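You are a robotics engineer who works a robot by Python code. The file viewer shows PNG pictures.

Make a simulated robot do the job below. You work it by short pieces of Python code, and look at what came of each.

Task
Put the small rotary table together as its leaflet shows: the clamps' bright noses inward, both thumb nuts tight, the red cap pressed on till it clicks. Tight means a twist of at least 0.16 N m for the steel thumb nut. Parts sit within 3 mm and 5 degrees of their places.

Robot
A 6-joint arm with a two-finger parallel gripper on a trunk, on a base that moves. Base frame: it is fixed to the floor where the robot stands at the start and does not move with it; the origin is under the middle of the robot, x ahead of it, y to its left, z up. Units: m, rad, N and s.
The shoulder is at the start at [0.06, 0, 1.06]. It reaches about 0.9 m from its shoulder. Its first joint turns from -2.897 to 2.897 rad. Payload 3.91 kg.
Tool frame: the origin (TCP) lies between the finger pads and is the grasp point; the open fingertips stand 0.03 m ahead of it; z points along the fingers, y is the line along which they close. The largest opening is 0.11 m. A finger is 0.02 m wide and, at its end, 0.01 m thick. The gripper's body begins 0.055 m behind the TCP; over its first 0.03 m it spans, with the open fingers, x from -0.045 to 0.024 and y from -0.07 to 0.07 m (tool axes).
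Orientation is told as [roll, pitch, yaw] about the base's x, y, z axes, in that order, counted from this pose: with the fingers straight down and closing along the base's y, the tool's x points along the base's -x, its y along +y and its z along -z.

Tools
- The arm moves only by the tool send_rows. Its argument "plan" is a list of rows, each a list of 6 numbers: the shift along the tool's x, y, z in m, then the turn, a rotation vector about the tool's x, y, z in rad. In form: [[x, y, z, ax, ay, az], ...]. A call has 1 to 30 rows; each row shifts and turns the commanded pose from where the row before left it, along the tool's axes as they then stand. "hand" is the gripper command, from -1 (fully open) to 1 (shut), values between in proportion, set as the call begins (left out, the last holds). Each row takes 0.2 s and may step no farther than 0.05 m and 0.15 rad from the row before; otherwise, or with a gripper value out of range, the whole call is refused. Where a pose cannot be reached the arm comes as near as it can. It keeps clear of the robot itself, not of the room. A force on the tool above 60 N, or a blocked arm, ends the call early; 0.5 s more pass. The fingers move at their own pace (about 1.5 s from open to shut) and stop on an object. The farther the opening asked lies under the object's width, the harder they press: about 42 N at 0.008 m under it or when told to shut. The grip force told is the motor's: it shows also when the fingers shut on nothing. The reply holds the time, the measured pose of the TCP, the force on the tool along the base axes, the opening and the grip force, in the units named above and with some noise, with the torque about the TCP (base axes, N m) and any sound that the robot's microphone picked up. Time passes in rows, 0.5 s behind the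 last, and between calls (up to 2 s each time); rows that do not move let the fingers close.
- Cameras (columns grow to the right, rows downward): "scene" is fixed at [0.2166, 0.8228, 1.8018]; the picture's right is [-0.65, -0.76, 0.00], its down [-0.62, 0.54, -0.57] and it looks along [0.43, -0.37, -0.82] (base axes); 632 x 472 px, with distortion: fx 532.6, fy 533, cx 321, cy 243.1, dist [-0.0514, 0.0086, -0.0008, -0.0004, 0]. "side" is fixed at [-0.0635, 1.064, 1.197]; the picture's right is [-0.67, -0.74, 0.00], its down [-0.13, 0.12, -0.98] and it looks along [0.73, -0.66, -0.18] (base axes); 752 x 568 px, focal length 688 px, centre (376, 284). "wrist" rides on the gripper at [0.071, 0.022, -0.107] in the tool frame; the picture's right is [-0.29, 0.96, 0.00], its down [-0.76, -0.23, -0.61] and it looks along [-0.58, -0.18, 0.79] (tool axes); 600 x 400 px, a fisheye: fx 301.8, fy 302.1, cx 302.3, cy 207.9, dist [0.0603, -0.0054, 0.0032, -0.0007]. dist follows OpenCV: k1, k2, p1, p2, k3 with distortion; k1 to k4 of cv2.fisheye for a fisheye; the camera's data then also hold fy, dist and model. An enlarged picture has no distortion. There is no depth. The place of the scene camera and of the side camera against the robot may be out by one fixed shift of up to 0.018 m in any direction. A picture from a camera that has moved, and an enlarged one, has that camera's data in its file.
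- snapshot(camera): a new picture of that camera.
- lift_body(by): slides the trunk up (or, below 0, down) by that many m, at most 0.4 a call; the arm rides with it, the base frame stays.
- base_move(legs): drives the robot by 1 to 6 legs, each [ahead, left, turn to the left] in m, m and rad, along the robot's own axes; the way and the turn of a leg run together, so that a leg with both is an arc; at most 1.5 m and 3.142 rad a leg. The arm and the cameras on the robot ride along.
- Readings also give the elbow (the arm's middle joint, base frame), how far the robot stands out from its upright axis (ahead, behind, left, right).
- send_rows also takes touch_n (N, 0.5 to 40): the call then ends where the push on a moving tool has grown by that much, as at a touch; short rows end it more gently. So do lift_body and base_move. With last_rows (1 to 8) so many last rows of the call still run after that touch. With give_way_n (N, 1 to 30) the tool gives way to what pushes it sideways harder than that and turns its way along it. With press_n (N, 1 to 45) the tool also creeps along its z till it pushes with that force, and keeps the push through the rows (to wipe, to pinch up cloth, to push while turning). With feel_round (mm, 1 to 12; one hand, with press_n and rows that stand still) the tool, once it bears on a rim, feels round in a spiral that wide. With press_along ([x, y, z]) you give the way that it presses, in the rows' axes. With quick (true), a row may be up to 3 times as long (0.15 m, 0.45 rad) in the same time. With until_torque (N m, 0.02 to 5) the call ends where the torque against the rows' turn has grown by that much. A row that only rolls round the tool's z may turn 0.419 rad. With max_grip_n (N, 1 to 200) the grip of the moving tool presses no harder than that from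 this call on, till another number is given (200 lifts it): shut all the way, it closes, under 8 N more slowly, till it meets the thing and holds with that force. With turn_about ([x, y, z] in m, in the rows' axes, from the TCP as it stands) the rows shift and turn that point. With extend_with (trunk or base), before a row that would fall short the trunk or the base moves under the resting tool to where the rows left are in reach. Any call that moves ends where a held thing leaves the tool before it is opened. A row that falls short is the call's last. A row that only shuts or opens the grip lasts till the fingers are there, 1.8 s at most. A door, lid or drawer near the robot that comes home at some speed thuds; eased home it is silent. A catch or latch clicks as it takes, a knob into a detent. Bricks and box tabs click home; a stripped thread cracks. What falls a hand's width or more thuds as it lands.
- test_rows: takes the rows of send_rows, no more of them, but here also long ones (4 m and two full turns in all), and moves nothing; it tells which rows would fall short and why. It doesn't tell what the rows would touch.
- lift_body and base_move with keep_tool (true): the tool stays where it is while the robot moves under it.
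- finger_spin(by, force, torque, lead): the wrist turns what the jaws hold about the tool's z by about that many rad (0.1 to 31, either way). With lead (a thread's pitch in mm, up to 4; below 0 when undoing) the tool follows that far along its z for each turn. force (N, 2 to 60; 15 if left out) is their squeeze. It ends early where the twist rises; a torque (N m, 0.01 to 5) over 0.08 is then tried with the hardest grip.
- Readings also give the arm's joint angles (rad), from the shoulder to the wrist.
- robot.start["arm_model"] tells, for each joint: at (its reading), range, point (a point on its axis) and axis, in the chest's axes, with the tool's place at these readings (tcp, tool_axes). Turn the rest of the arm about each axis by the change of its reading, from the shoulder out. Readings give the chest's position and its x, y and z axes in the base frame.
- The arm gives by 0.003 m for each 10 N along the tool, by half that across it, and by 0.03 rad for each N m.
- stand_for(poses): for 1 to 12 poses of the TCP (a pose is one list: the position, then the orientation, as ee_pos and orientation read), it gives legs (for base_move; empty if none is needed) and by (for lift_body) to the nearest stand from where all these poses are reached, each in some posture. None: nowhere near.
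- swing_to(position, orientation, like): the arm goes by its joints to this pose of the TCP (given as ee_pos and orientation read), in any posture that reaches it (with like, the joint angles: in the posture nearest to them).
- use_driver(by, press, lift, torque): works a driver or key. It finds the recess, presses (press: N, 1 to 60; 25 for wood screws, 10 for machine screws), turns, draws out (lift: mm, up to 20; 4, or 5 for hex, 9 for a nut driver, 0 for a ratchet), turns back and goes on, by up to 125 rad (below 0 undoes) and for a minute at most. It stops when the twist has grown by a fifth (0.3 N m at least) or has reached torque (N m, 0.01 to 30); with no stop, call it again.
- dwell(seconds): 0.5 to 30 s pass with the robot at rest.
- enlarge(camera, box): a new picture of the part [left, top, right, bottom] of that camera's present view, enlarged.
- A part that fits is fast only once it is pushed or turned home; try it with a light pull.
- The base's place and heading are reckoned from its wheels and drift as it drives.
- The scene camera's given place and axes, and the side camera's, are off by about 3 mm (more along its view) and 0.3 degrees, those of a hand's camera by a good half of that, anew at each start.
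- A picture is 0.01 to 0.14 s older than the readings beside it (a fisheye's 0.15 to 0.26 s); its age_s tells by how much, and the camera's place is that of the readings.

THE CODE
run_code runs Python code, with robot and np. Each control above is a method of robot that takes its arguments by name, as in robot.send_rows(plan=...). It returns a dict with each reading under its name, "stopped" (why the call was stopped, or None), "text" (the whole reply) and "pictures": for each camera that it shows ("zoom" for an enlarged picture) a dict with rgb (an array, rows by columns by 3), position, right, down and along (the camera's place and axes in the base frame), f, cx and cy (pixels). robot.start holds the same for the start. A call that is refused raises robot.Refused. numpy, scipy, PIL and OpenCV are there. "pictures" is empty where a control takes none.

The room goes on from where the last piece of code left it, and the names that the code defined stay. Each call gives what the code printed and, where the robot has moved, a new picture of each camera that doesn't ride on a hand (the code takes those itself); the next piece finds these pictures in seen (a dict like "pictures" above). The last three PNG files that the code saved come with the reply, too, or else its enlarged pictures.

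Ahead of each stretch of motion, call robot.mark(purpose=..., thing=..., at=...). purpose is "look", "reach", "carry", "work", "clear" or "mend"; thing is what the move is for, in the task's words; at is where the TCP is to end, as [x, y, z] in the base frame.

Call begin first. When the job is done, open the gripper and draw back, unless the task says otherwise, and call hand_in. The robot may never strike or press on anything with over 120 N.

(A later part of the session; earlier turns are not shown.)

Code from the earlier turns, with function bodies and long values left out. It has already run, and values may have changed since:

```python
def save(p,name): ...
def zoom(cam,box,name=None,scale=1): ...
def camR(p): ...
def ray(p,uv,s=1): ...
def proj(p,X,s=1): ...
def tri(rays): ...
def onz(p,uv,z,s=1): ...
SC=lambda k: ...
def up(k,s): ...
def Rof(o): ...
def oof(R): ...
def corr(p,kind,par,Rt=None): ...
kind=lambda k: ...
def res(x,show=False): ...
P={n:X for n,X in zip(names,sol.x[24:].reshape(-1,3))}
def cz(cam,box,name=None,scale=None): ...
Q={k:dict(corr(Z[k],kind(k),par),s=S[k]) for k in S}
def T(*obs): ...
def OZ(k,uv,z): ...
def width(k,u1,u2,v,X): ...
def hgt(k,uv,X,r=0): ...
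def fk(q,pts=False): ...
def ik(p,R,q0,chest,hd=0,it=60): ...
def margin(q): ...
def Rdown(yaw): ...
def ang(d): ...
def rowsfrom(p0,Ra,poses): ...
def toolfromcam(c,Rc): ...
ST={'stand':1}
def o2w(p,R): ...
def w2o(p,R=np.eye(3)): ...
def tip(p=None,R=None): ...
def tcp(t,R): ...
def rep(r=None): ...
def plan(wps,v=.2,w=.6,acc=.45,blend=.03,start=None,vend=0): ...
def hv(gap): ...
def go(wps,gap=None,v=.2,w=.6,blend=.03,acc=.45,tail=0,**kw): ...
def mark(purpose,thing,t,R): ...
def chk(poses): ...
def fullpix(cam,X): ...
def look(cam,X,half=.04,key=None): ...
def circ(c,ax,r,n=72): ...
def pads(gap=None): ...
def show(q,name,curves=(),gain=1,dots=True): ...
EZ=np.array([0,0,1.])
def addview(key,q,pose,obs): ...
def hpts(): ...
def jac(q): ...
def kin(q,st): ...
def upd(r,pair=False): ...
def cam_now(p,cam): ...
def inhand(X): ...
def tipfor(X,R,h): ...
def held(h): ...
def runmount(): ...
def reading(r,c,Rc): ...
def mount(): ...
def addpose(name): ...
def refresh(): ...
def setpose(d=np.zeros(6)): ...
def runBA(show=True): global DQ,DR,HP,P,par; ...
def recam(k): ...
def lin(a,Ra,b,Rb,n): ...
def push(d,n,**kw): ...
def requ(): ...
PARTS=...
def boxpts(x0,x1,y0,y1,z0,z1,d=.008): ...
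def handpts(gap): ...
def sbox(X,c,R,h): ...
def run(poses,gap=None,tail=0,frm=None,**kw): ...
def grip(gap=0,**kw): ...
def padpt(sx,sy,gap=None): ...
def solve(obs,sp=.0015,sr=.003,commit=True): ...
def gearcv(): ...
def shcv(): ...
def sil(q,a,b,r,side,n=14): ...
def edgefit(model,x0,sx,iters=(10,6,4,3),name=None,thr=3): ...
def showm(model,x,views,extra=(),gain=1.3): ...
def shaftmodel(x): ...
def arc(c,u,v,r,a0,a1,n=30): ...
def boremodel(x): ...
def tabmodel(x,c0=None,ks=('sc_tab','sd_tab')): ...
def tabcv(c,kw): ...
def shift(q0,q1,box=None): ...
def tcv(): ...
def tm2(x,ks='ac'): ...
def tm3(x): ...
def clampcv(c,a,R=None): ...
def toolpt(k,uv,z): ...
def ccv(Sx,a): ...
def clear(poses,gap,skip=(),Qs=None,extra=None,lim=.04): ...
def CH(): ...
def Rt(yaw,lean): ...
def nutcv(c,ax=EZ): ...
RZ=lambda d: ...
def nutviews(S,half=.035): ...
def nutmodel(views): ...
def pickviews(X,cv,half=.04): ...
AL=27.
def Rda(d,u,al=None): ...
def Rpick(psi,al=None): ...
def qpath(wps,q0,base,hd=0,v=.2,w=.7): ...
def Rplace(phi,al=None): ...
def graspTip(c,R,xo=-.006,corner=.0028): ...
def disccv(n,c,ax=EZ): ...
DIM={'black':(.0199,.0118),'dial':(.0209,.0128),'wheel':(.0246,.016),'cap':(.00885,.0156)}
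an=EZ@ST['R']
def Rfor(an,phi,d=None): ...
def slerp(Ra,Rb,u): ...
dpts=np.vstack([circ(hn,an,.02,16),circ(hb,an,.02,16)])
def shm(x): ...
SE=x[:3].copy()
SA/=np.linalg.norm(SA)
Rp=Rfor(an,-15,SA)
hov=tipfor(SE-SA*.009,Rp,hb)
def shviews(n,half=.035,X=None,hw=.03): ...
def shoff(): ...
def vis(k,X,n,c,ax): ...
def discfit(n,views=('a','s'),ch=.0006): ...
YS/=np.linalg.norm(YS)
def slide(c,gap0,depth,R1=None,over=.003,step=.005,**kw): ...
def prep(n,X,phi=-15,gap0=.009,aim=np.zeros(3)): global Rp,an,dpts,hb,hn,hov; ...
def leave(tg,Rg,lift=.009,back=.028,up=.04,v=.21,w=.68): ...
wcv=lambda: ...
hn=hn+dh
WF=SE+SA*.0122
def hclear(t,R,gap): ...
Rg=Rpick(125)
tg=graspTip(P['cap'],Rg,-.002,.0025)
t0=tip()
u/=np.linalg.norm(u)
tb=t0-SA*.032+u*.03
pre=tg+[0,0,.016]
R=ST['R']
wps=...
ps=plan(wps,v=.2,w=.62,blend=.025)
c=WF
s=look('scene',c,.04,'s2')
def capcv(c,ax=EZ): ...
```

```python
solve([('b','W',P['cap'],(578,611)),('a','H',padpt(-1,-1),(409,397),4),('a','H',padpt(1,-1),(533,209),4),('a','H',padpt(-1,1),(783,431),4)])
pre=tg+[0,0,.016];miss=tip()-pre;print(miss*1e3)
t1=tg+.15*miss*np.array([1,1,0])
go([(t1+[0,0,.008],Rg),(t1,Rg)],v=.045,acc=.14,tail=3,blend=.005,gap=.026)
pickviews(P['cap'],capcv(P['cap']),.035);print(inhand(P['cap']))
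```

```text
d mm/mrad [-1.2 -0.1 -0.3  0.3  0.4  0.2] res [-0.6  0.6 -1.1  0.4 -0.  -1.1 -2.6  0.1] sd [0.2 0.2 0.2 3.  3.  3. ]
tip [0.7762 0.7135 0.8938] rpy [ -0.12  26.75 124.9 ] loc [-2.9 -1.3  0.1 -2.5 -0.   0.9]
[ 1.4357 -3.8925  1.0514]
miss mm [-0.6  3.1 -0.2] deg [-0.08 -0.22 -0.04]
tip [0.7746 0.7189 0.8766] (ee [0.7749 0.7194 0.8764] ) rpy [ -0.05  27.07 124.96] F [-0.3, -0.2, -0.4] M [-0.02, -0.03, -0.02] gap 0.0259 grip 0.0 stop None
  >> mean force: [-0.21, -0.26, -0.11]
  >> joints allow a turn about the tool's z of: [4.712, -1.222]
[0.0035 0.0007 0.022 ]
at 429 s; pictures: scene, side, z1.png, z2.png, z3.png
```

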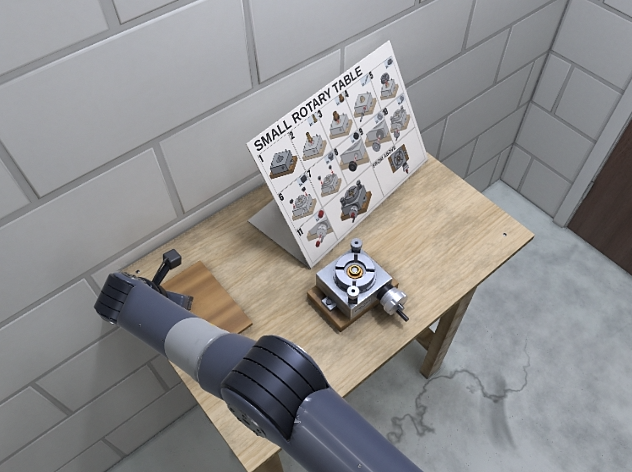

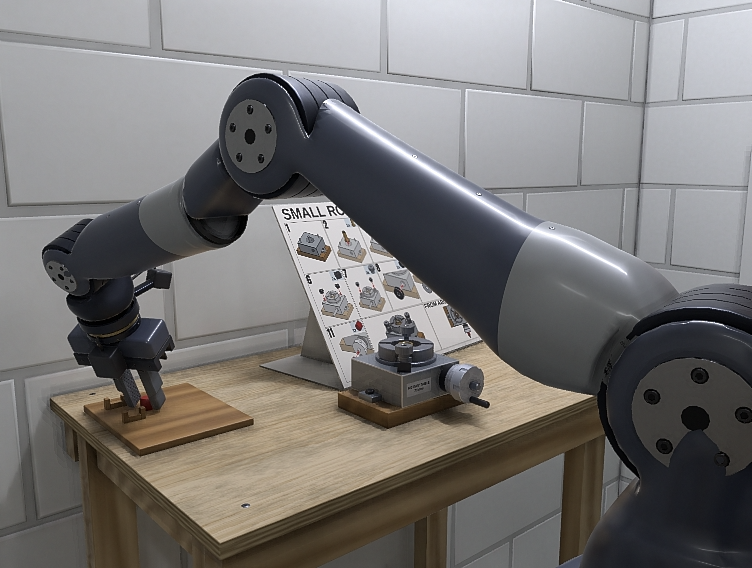

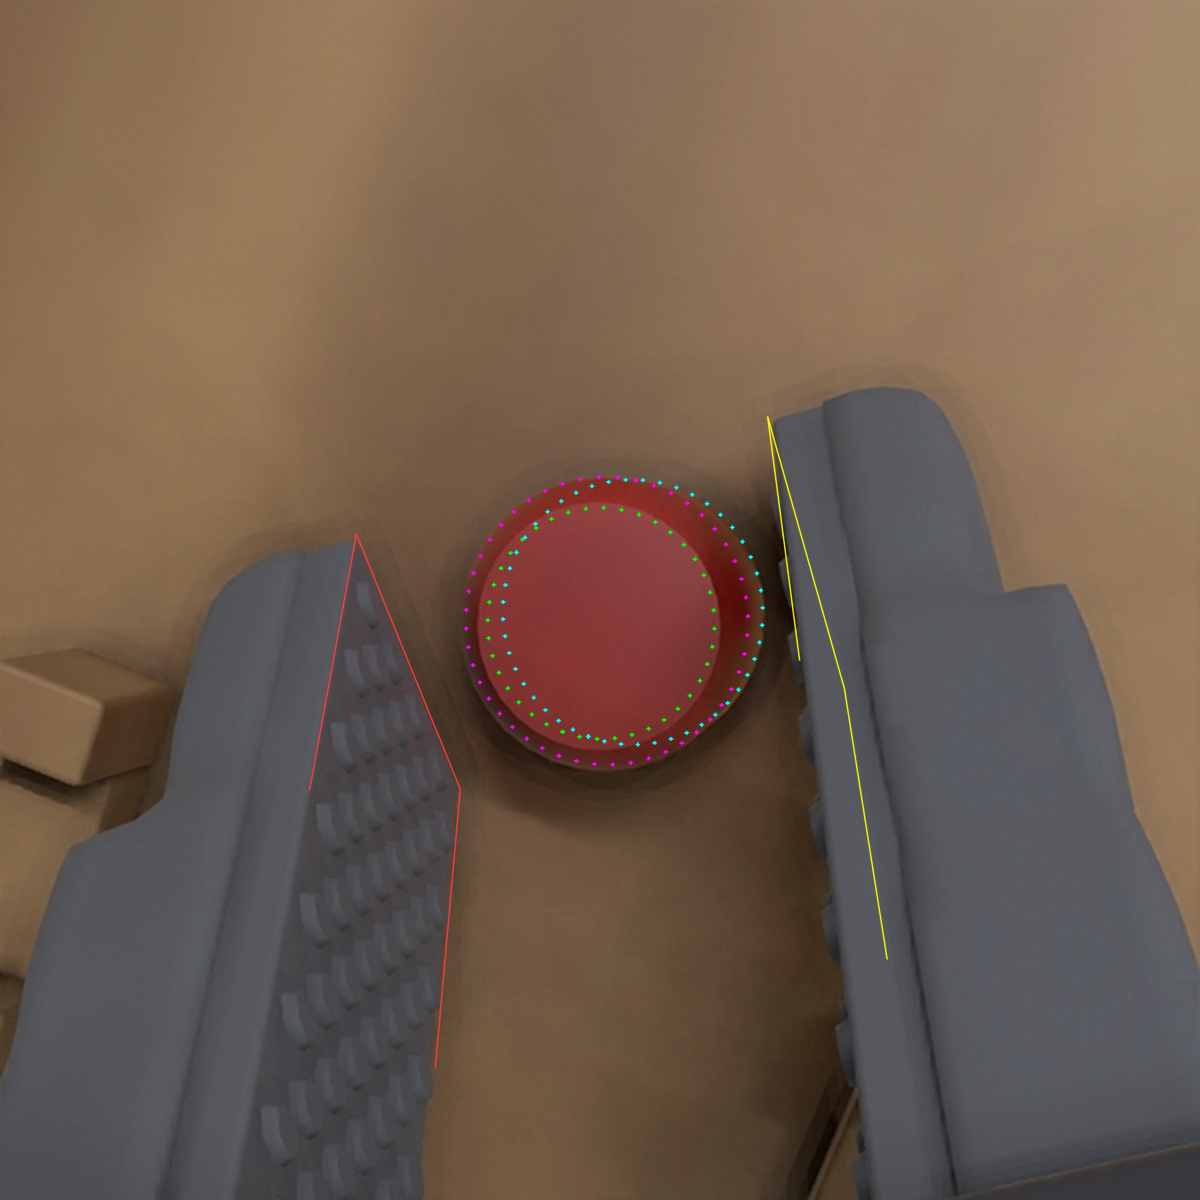

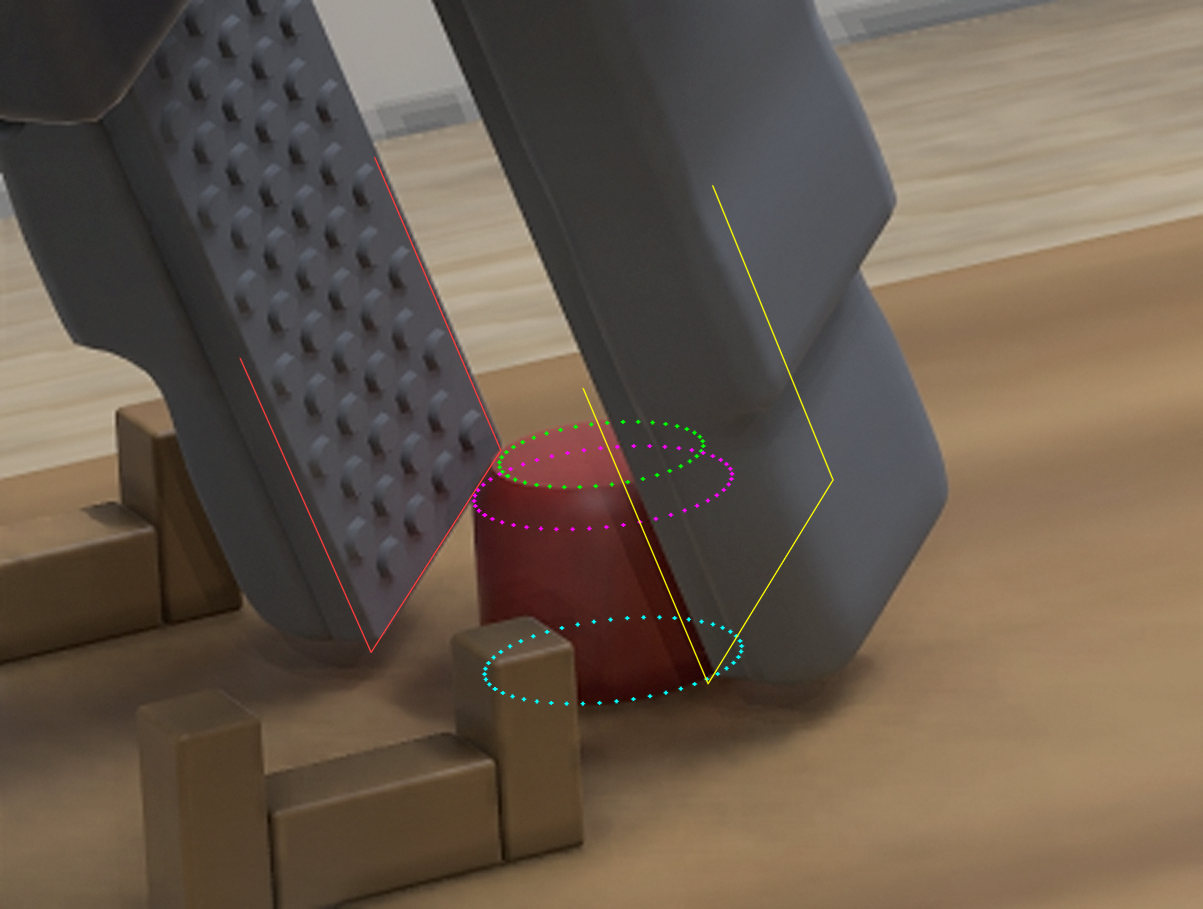

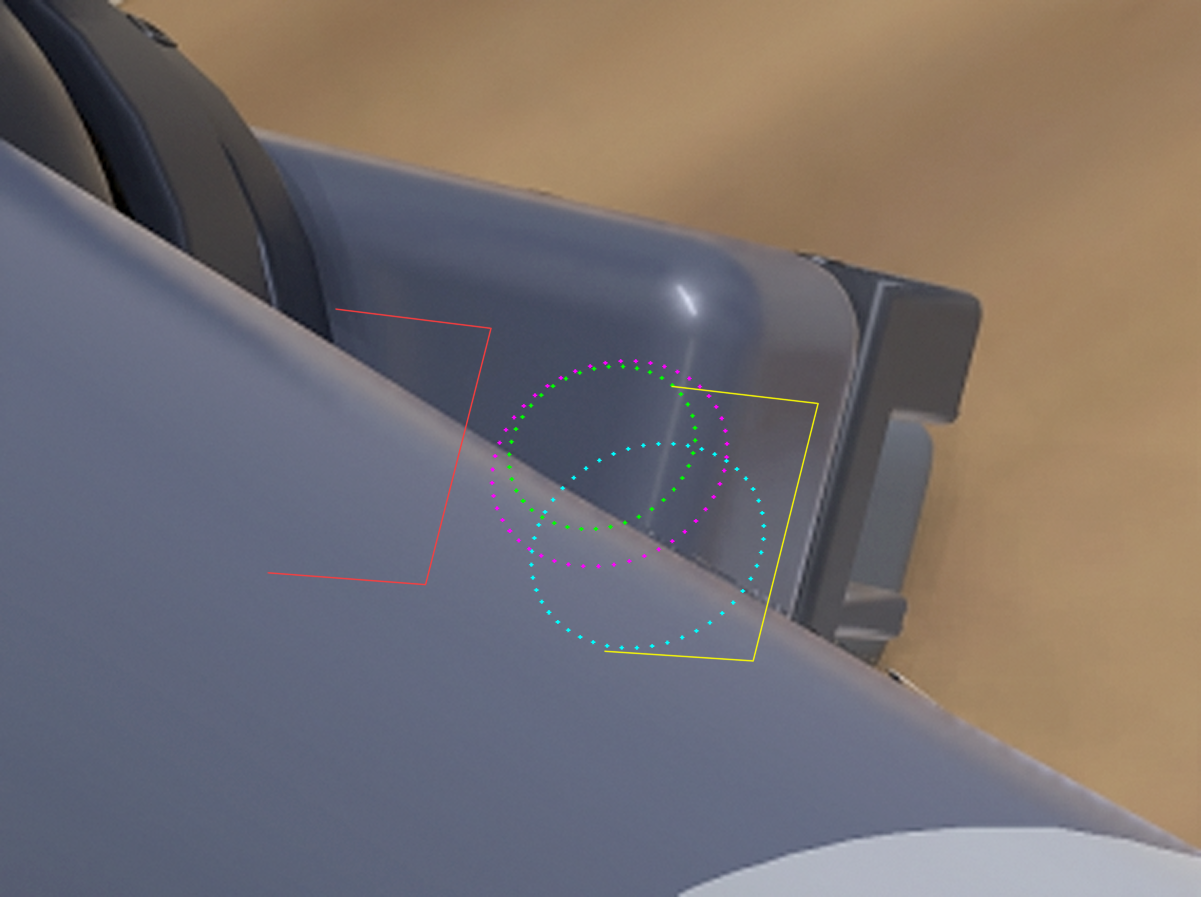

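```python
solve([('b','W',P['cap'],(599,626)),('a','H',padpt(-1,-1),(373,648),4),('a','H',padpt(-1,1),(714,679),4)])
print(inhand(P['cap']))
grip(0)
pickviews(P['cap'],capcv(P['cap']),.035)
```

```text
d mm/mrad [-0.  -0.2  0.2 -0.2  0.1  0.3] res [-0.1  0.1  0.2 -0.  -0.8  0. ] sd [0.1 0.1 0.2 3.  3.  3. ]
tip [0.7746 0.7187 0.8768] rpy [ -0.04  27.07 124.98] loc [-2.  -2.3  0.4 -0.3  2.6  1.1]
[0.0033 0.0006 0.0221]
miss mm [ 0.8  0.5 -0.1] deg [-0.07 -0.03 -0.1 ]
tip [0.7751 0.719  0.8768] (ee [0.7758 0.7185 0.8767] ) rpy [ -0.04  27.1  124.95] F [-0.4, 0.4, 0.7] M [0.0, 0.0, 0.0] gap 0.0169 grip 41.9 stop None
  >> mean force: [0.05, 0.01, 0.09]
  >> joints allow a turn about the tool's z of: [4.712, -1.222]
at 430 s; pictures: scene, side, z1.png, z2.png, z3.png
```

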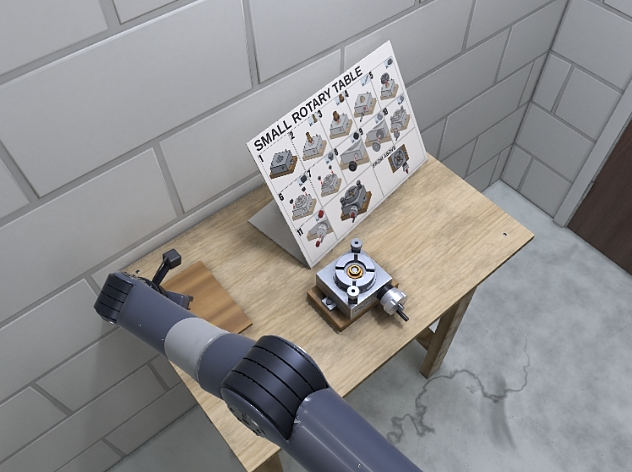

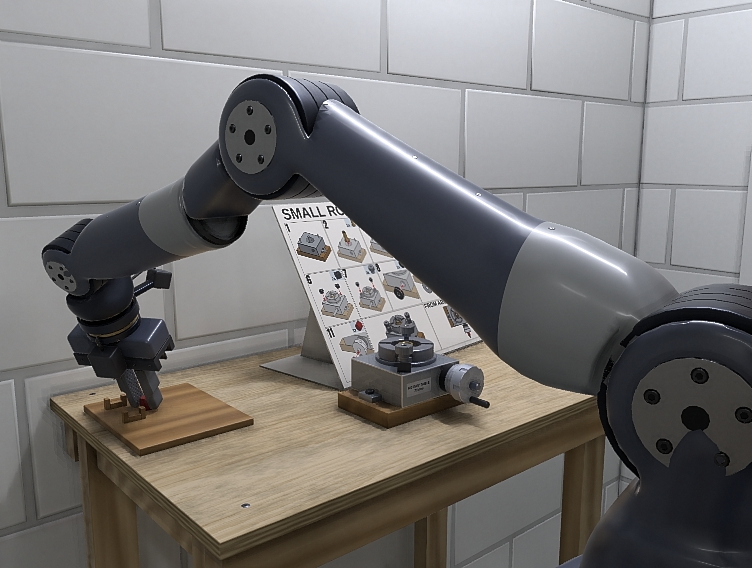

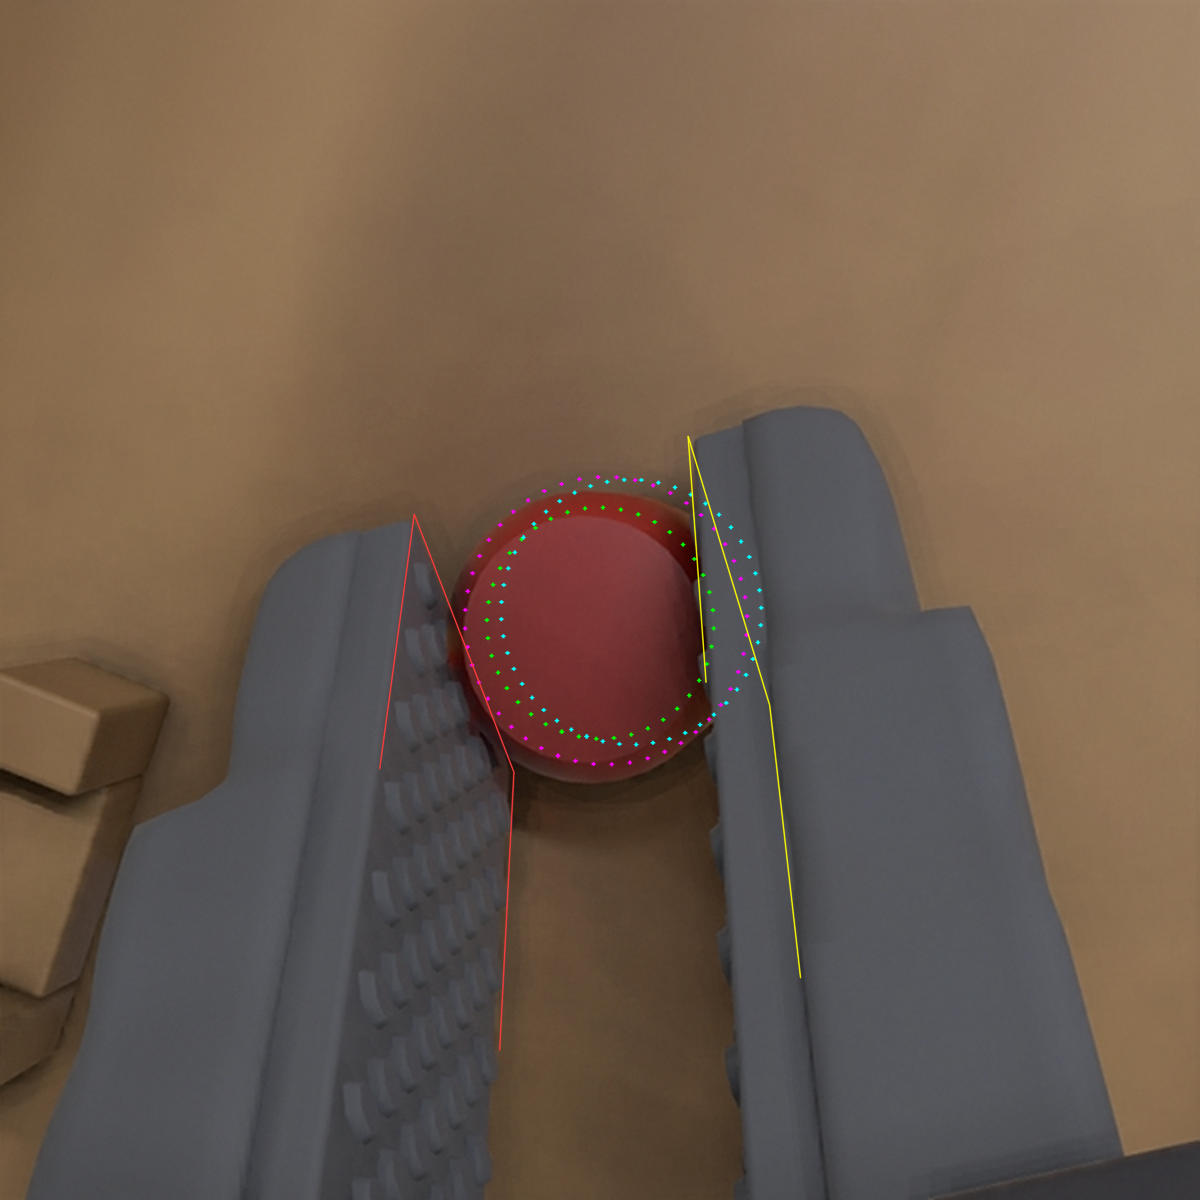

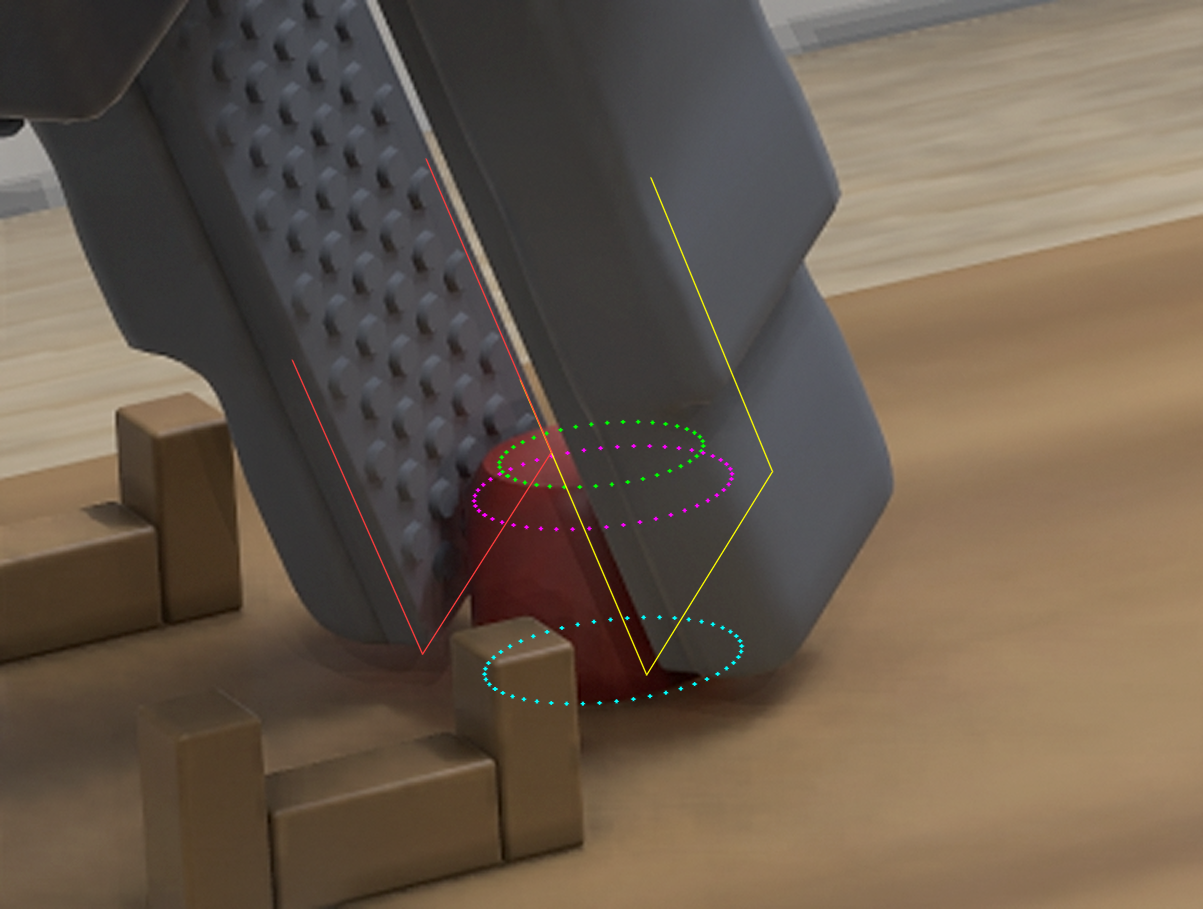

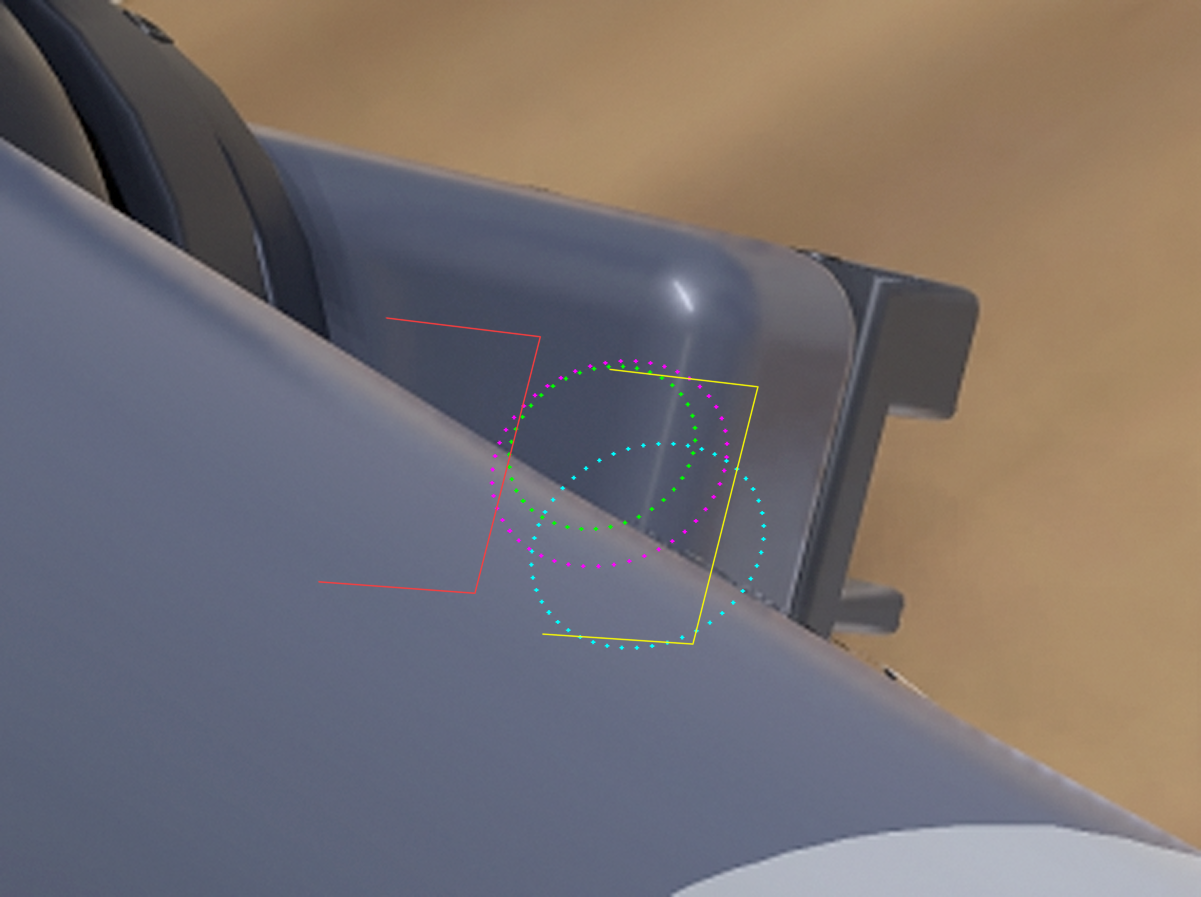

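```python
X1=P['cap']-ST['R'][:,1]*.0007
solve([('b','W',X1,(585,640)),('a','H',padpt(-1,-1),(420,648),5),('a','H',padpt(-1,1),(664,670),5)])
ps=prep('cap',X1,phi=-10,gap0=.011,aim=EZ*.0007)
t0=tip();R=ST['R']
wps=[(t0+[0,0,.03],R),(np.array([t0[0]-.03,t0[1]-.015,.945]),slerp(R,Rp,.06)),(np.array([.52,.555,.98]),slerp(R,Rp,.62)),(hov+[-.012,.035,.03],slerp(R,Rp,.95)),(hov+[-.008,0,0.003],Rp),(hov,Rp)]
ps=plan(wps,v=.19,w=.6,blend=.03)
clear(ps,.017,extra=dpts,lim=.06)
print([np.round(hclear(tip(p,R_),R_,.017)[0],1) for p,R_ in ps[-6:]], hclear(hov+SA*.0232,Rp,.017))
rows=rowsfrom(ST['p'],ST['R'],ps);print(len(rows),np.linalg.norm(np.array(rows)[:,3:],axis=1).max(),np.linalg.norm(np.array(rows)[:,:3],axis=1).max())
```

```text
d mm/mrad [ 0.1 -0.8  0.1  0.  -0.1  0.2] res [ 0.  -0.1  2.7  0.1 -1.3 -0.1] sd [0.1 0.1 0.3 3.  3.  3. ]
tip [0.7751 0.7182 0.8769] rpy [ -0.04  27.1  124.96] loc [-1.7 -2.7  0.4  0.7  1.3  1.7]
[0.0026 0.0001 0.0218] [ 0.4556 -0.0006 -0.8902]
rows 25 ik err 0.0 margin 0.39 max dq 0.19 q end [ 1.04  0.78  0.    2.05  1.87  0.99 -2.61]
{'tray': (9.8, 0), 'shaft': (11.1, 24), 'cr0': (12.3, 0), 'cr2': (17.1, 0), 'bench': (18.7, 0), 'wheelP': (19.0, 24), 'cr1': (26.5, 0), 'shaft2': (27.0, 24), 'cr3': (31.9, 0), 'dialP': (33.5, 24), 'nutN': (37.9, 17), 'clampN': (45.6, 17), 'blackP': (46.0, 24), 'housing': (49.8, 18)}
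[np.float64(76.2), np.float64(60.7), np.float64(47.3), np.float64(30.8), np.float64(16.1), np.float64(9.5)] (np.float64(6.32511129655881), np.float64(2.6092560499757638))
25 0.11902483492649475 0.037550529283435434
at 430 s; pictures: none, as the robot has not moved
```

```python
mark('carry','red cap',hov+SA*.011,Rp)
ST['loc']=np.array([-.002,-.0016,.0002,0,0,0])
run(ps,tail=4)
def capviews(half=.03):
    c=held(hn);ax=ST['R']@an
    cv=capcv(c,ax)+[circ(SE,SA,.00378,30),circ(WF-SA*.0278-EZ*.0193,SA,.0036,30)]
    b=look('wrist',c,.036,'b');show(b,'z1.png',cv,gain=1.4)
    a=look('side',c+SA*.012,half,'a');show(a,'z2.png',cv,gain=1.4)
    s=look('scene',c+SA*.012,half,'s');show(s,'z3.png',cv,gain=1.4)
capviews();shoff()
```

```text
miss mm [-0.3  4.2  2.2] deg [-0.24 -0.02 -0.23]
tip [0.4516 0.4143 0.9089] (ee [0.452  0.4142 0.9092] ) rpy [ 20.84 -61.23 -19.94] F [-0.1, 0.3, 0.0] M [-0.01, 0.02, 0.0] gap 0.0169 grip 42.4 stop None
  >> mean force: [0.36, -0.45, -0.24]
  >> joints allow a turn about the tool's z of: [5.585, -0.349]
along,left,up mm [-11.39   4.12   2.97] tilt deg [-0.14  0.02]
at 436 s; pictures: scene, side, z1.png, z2.png, z3.png
```

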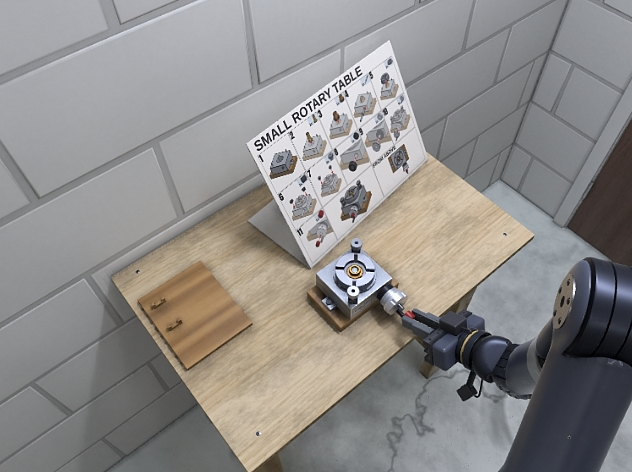

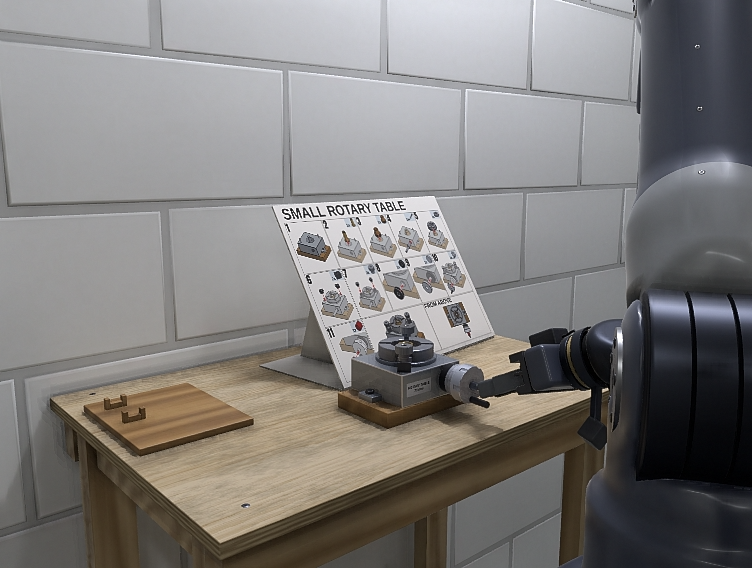

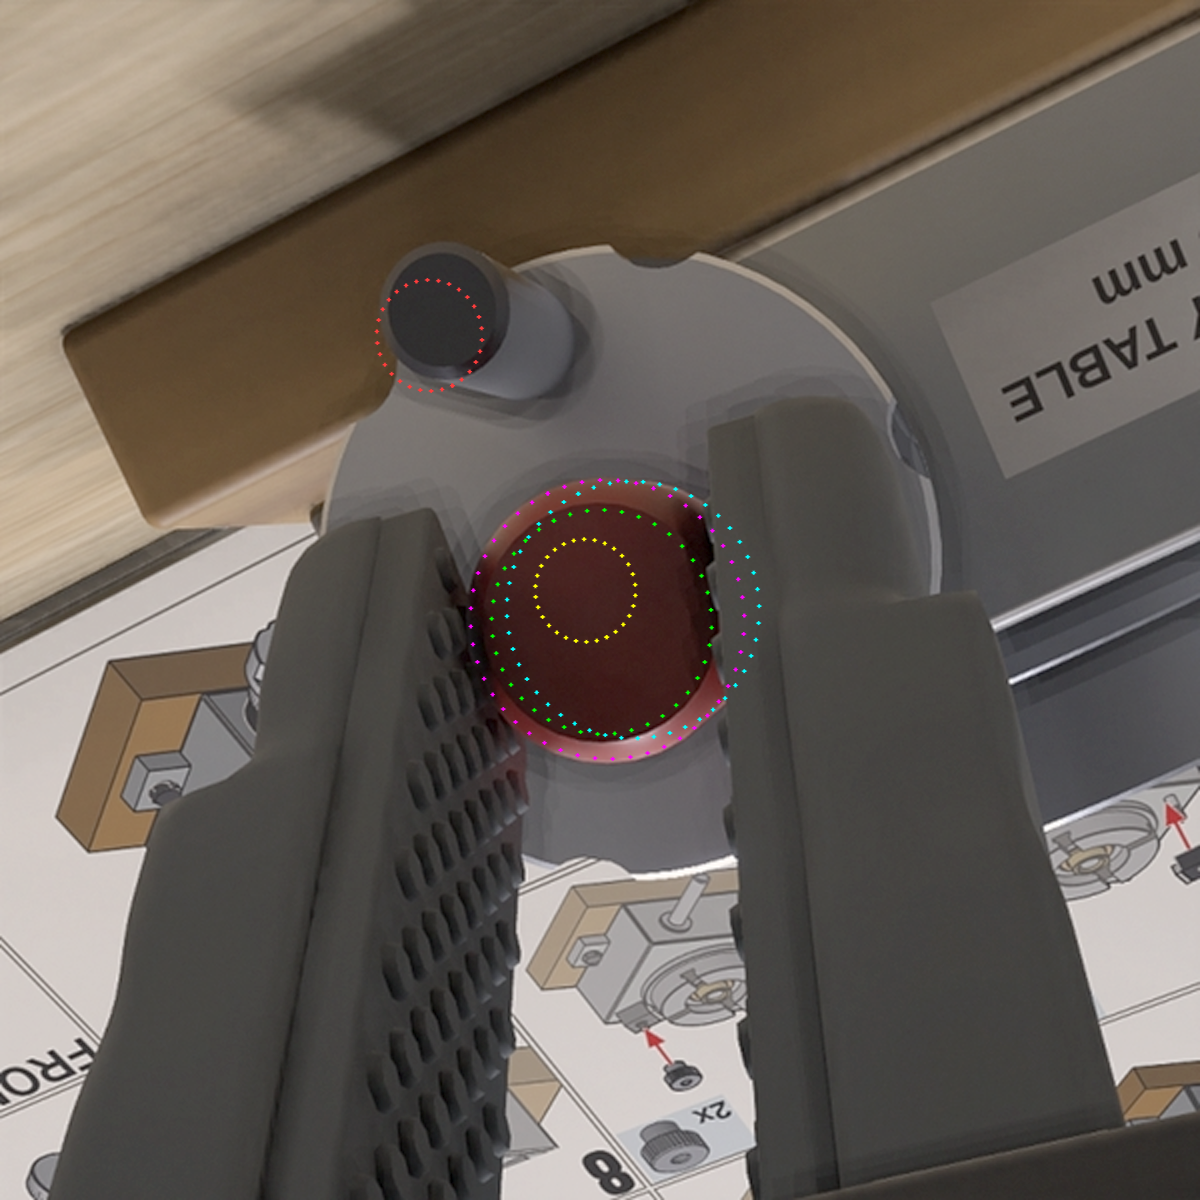

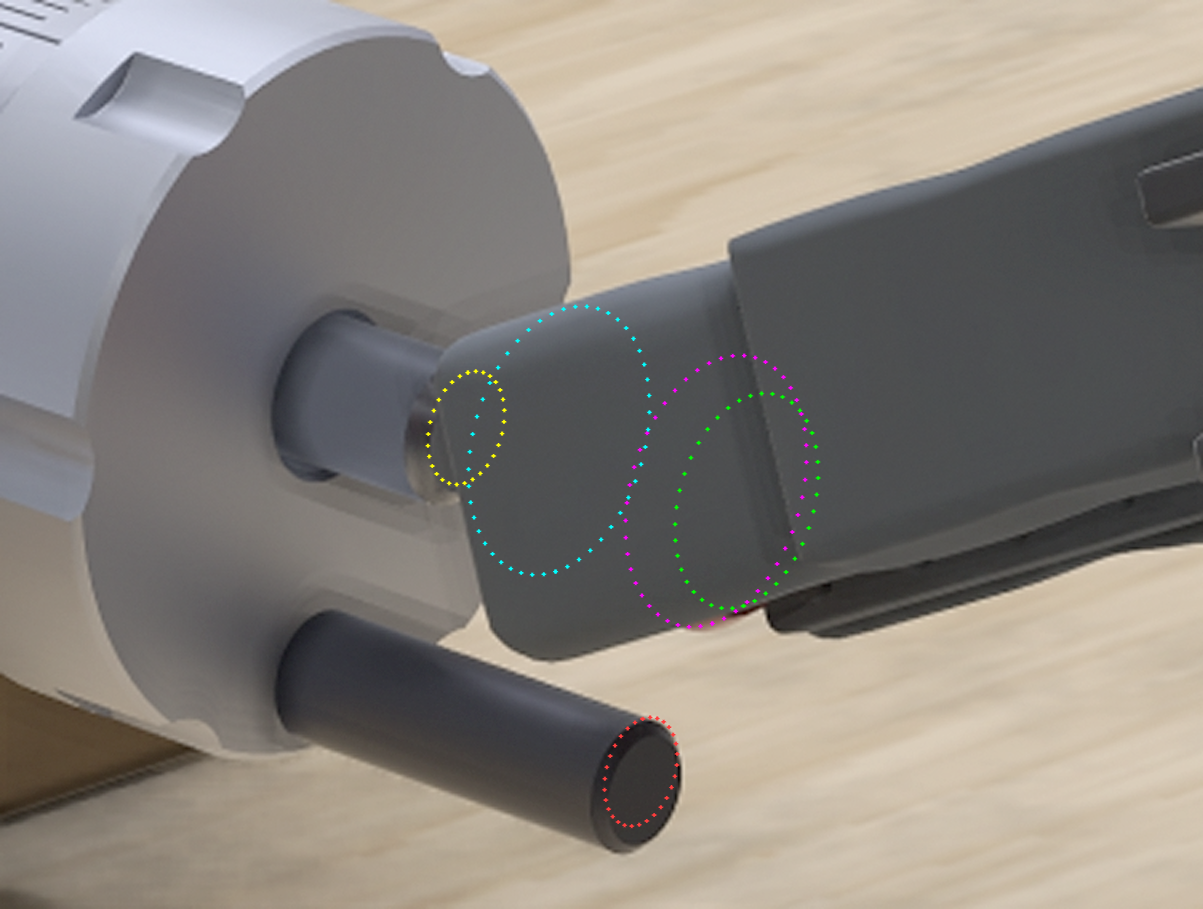

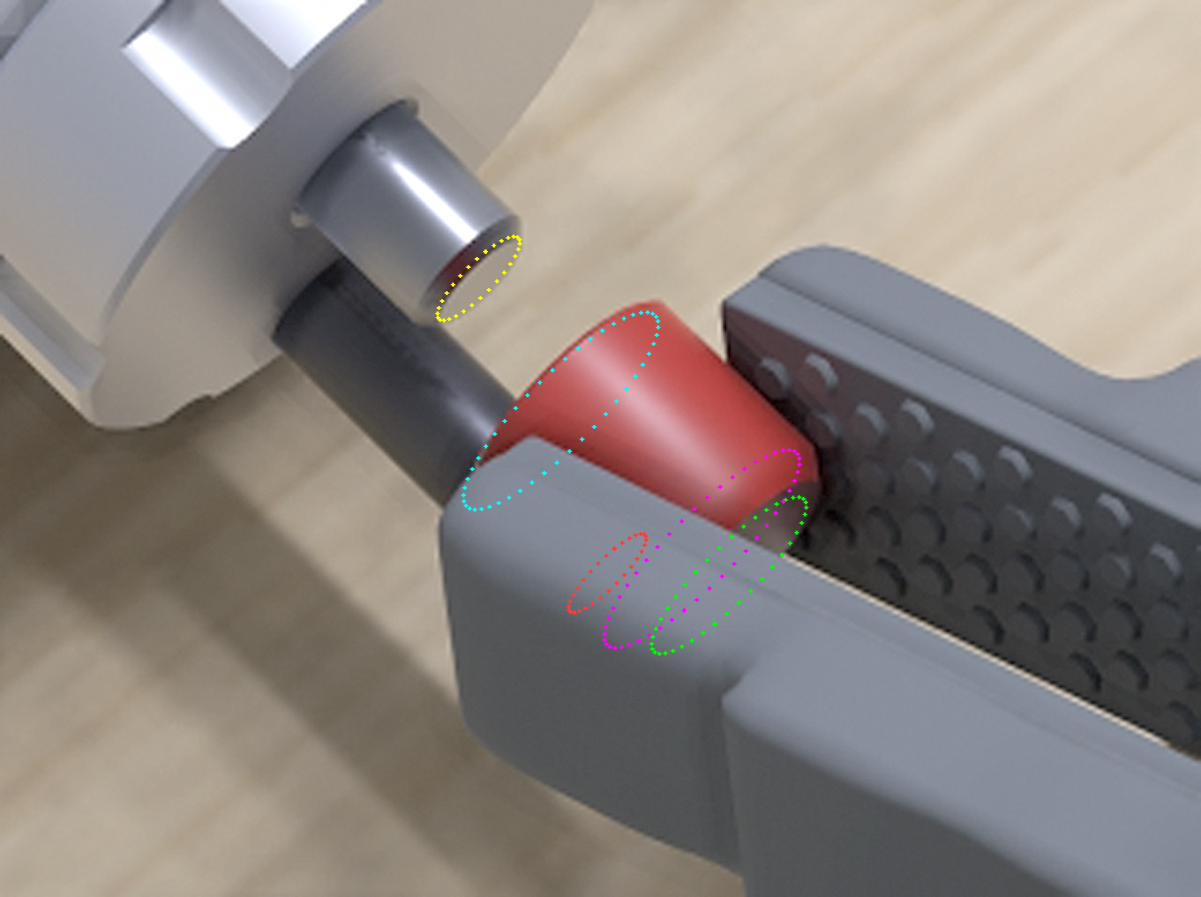

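```python
WC=WF-SA*.0003-EZ*.0003
def capfit(name=True):
    c=held(hn);ax=ST['R']@an;o=inhand(Q['b']['position'])
    th=np.radians(np.arange(0,360,2.));E=np.cos(th)[:,None]*YS+np.sin(th)[:,None]*EZ;X=WC+SA*.0006+.0246*E
    deg=np.degrees(th);notch=np.abs((deg+30)%60-30)<11;hnd=np.abs(deg-270)<22
    m=vis('b',X,'cap',c,ax)&~notch&~hnd;idx=np.where(m)[0];segs=[s for s in np.split(idx,np.where(np.diff(idx)>1)[0]+1) if len(s)>3]
    w=Q['s']['position']-c;w-=ax*(w@ax);w/=np.linalg.norm(w);w2=np.cross(ax,w)
    rim=arc(c-ax*.0154,w,w2,.0088,-85,85,50);rim=rim[vis('s',rim,'cap',c,ax)]
    sils=[sil(Q['s'],c-ax*.0145,c-ax*.004,.0089,sd,20) for sd in(1,-1)];sils=[s_ for s_ in sils if vis('s',s_,'cap',c,ax).mean()>.3 or (s_[0]-c)@YS<0]
    def mm(x):
        d=x[:3]
        return [('b',WC+SA*.0006+x[3]*E[s_]-d) for s_ in segs]+[('s',rim+d)]+[('s',s_+d) for s_ in sils]
    x=edgefit(mm,np.r_[0,0,0,.0246],[.002]*3+[.0002],iters=(16,10,6,4,3))
    showm(mm,x,('b','s'));return x[:3]
d=capfit()
ST['p']=ST['p']+d;[recam(k) for k in 'b'];off=shoff()
```

```text
n 54 med 0.29 in 0.93 x [ 0.69 -1.18 -0.2  25.46]
along,left,up mm [-10.67   2.96   2.76] tilt deg [-0.14  0.02]
at 436 s; pictures: z1.png, z2.png
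```

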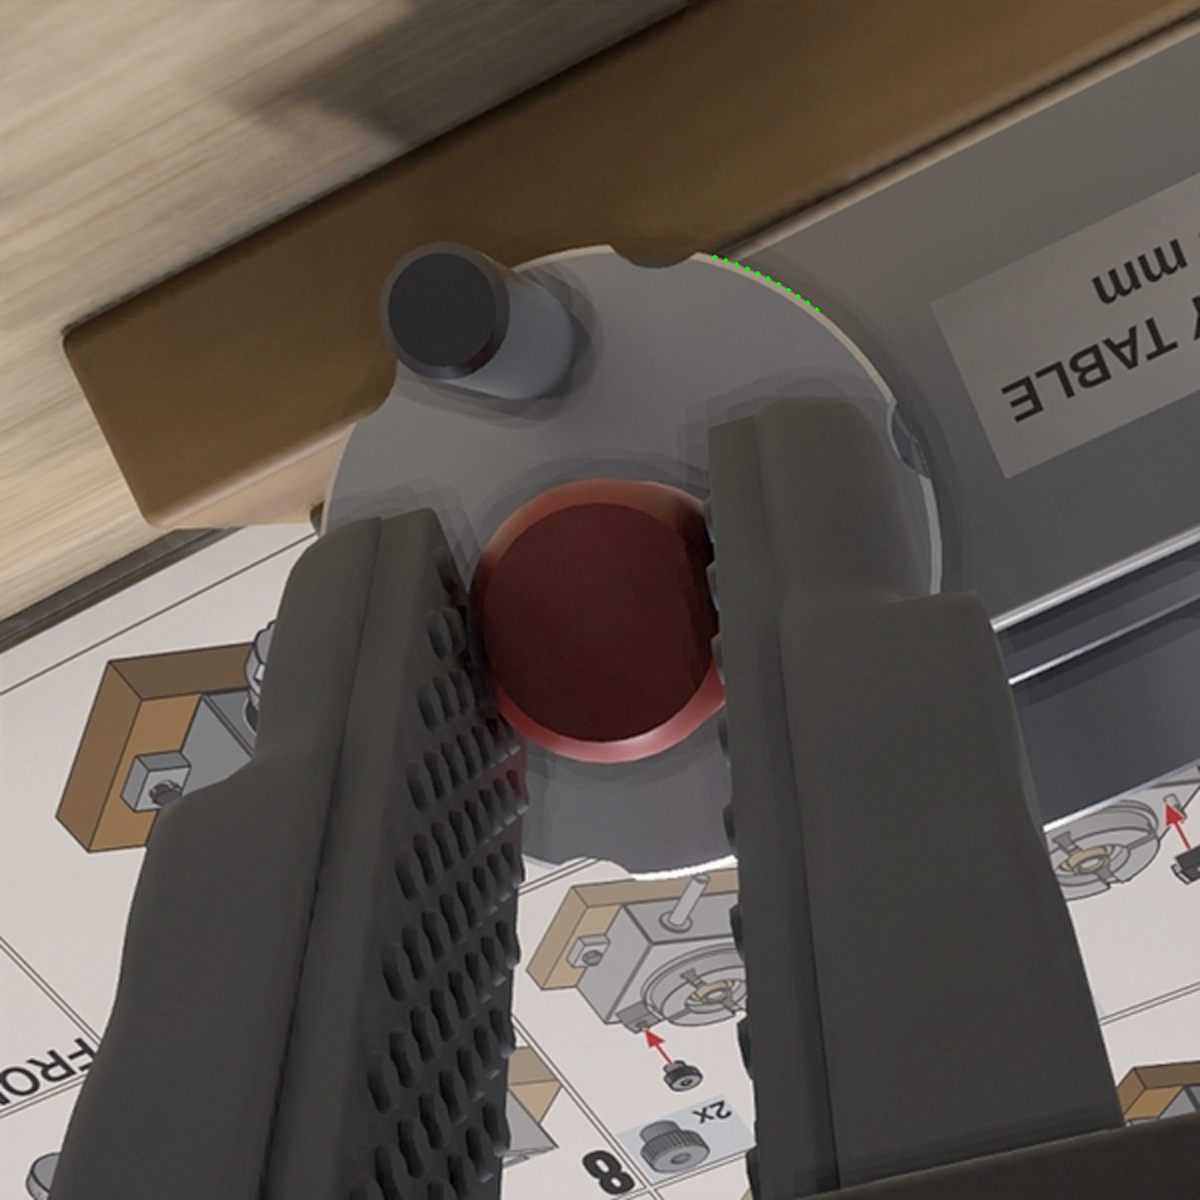

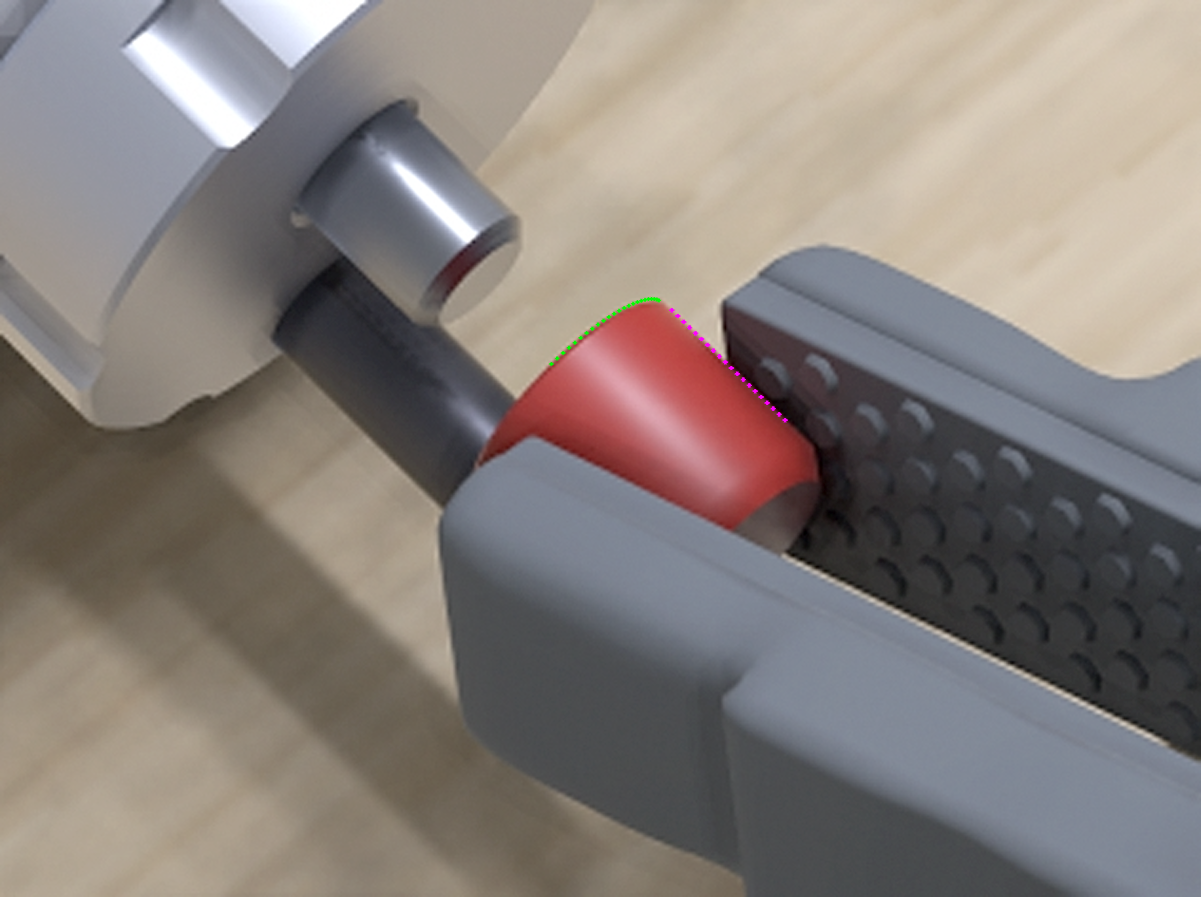

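```python
def vis2(k,X):
    q=Q[k];o=inhand(q['position']);Xh=(X-ST['p'])@ST['R'];g=ST['r']['finger_gap']/2;m=np.ones(len(X),bool);d=o-Xh;d/=np.linalg.norm(d,axis=1)[:,None]
    for u in np.linspace(0.002,.14,140):
        Y=Xh+u*d;ay=np.abs(Y[:,1])
        m&=~((np.abs(Y[:,0])<.0112)&(ay>g-.0005)&(ay<g+.0118)&(Y[:,2]<.031)&(Y[:,2]>.004))
        m&=~((np.abs(Y[:,0])<.0128)&(ay>g-.0005)&(ay<g+.0165)&(Y[:,2]<=.006)&(Y[:,2]>-.06))
    return m
def capfit(it=(16,10,6,4,3)):
    c=held(hn);ax=ST['R']@an
    th=np.radians(np.arange(0,360,1.));E=np.cos(th)[:,None]*YS+np.sin(th)[:,None]*EZ;X=WC+SA*.0006+.0246*E
    deg=np.degrees(th);notch=np.abs((deg+30)%60-30)<10;hnd=(deg>245)&(deg<283)
    m=vis2('b',X)&~notch&~hnd;idx=np.where(m)[0];segs=[s for s in np.split(idx,np.where(np.diff(idx)>1)[0]+1) if len(s)>3]
    w=Q['s']['position']-c;w-=ax*(w@ax);w/=np.linalg.norm(w);w2=np.cross(ax,w)
    rim=arc(c-ax*.0154,w,w2,.0088,-80,80,50);rim=rim[vis2('s',rim)]
    sils=[sil(Q['s'],c-ax*.0145,c-ax*.004,.0089,sd,20) for sd in(1,-1)];sils=[s_ for s_ in sils if (s_[0]-c)@YS<0]
    def mm(x):
        d=x[:3]
        return [('b',WC+SA*.0006+x[3]*E[s_]-d) for s_ in segs]+[('s',rim+d)]+[('s',s_+d) for s_ in sils]
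    x=edgefit(mm,np.r_[0,0,0,.0247],[.002]*3+[.0002],iters=it)
    showm(mm,x,('b','s'));return x[:3]
d=capfit()
ST['p']=ST['p']+d;recam('b');off=shoff()
HE,e=T(('a',(643,787)),('b',(442,309)));print(HE,e,(HE-(WF-SA*.0278-EZ*.0193))*1e3)
```

```text
n 106 med 0.49 in 0.75 x [ 0.27 -0.46 -0.92 25.52]
along,left,up mm [-10.39   2.51   1.84] tilt deg [-0.14  0.02]
[0.4543 0.4098 0.8865] [0.52 0.52] [-0.0971 -0.0636 -1.5943]
at 436 s; pictures: z1.png, z2.png
```

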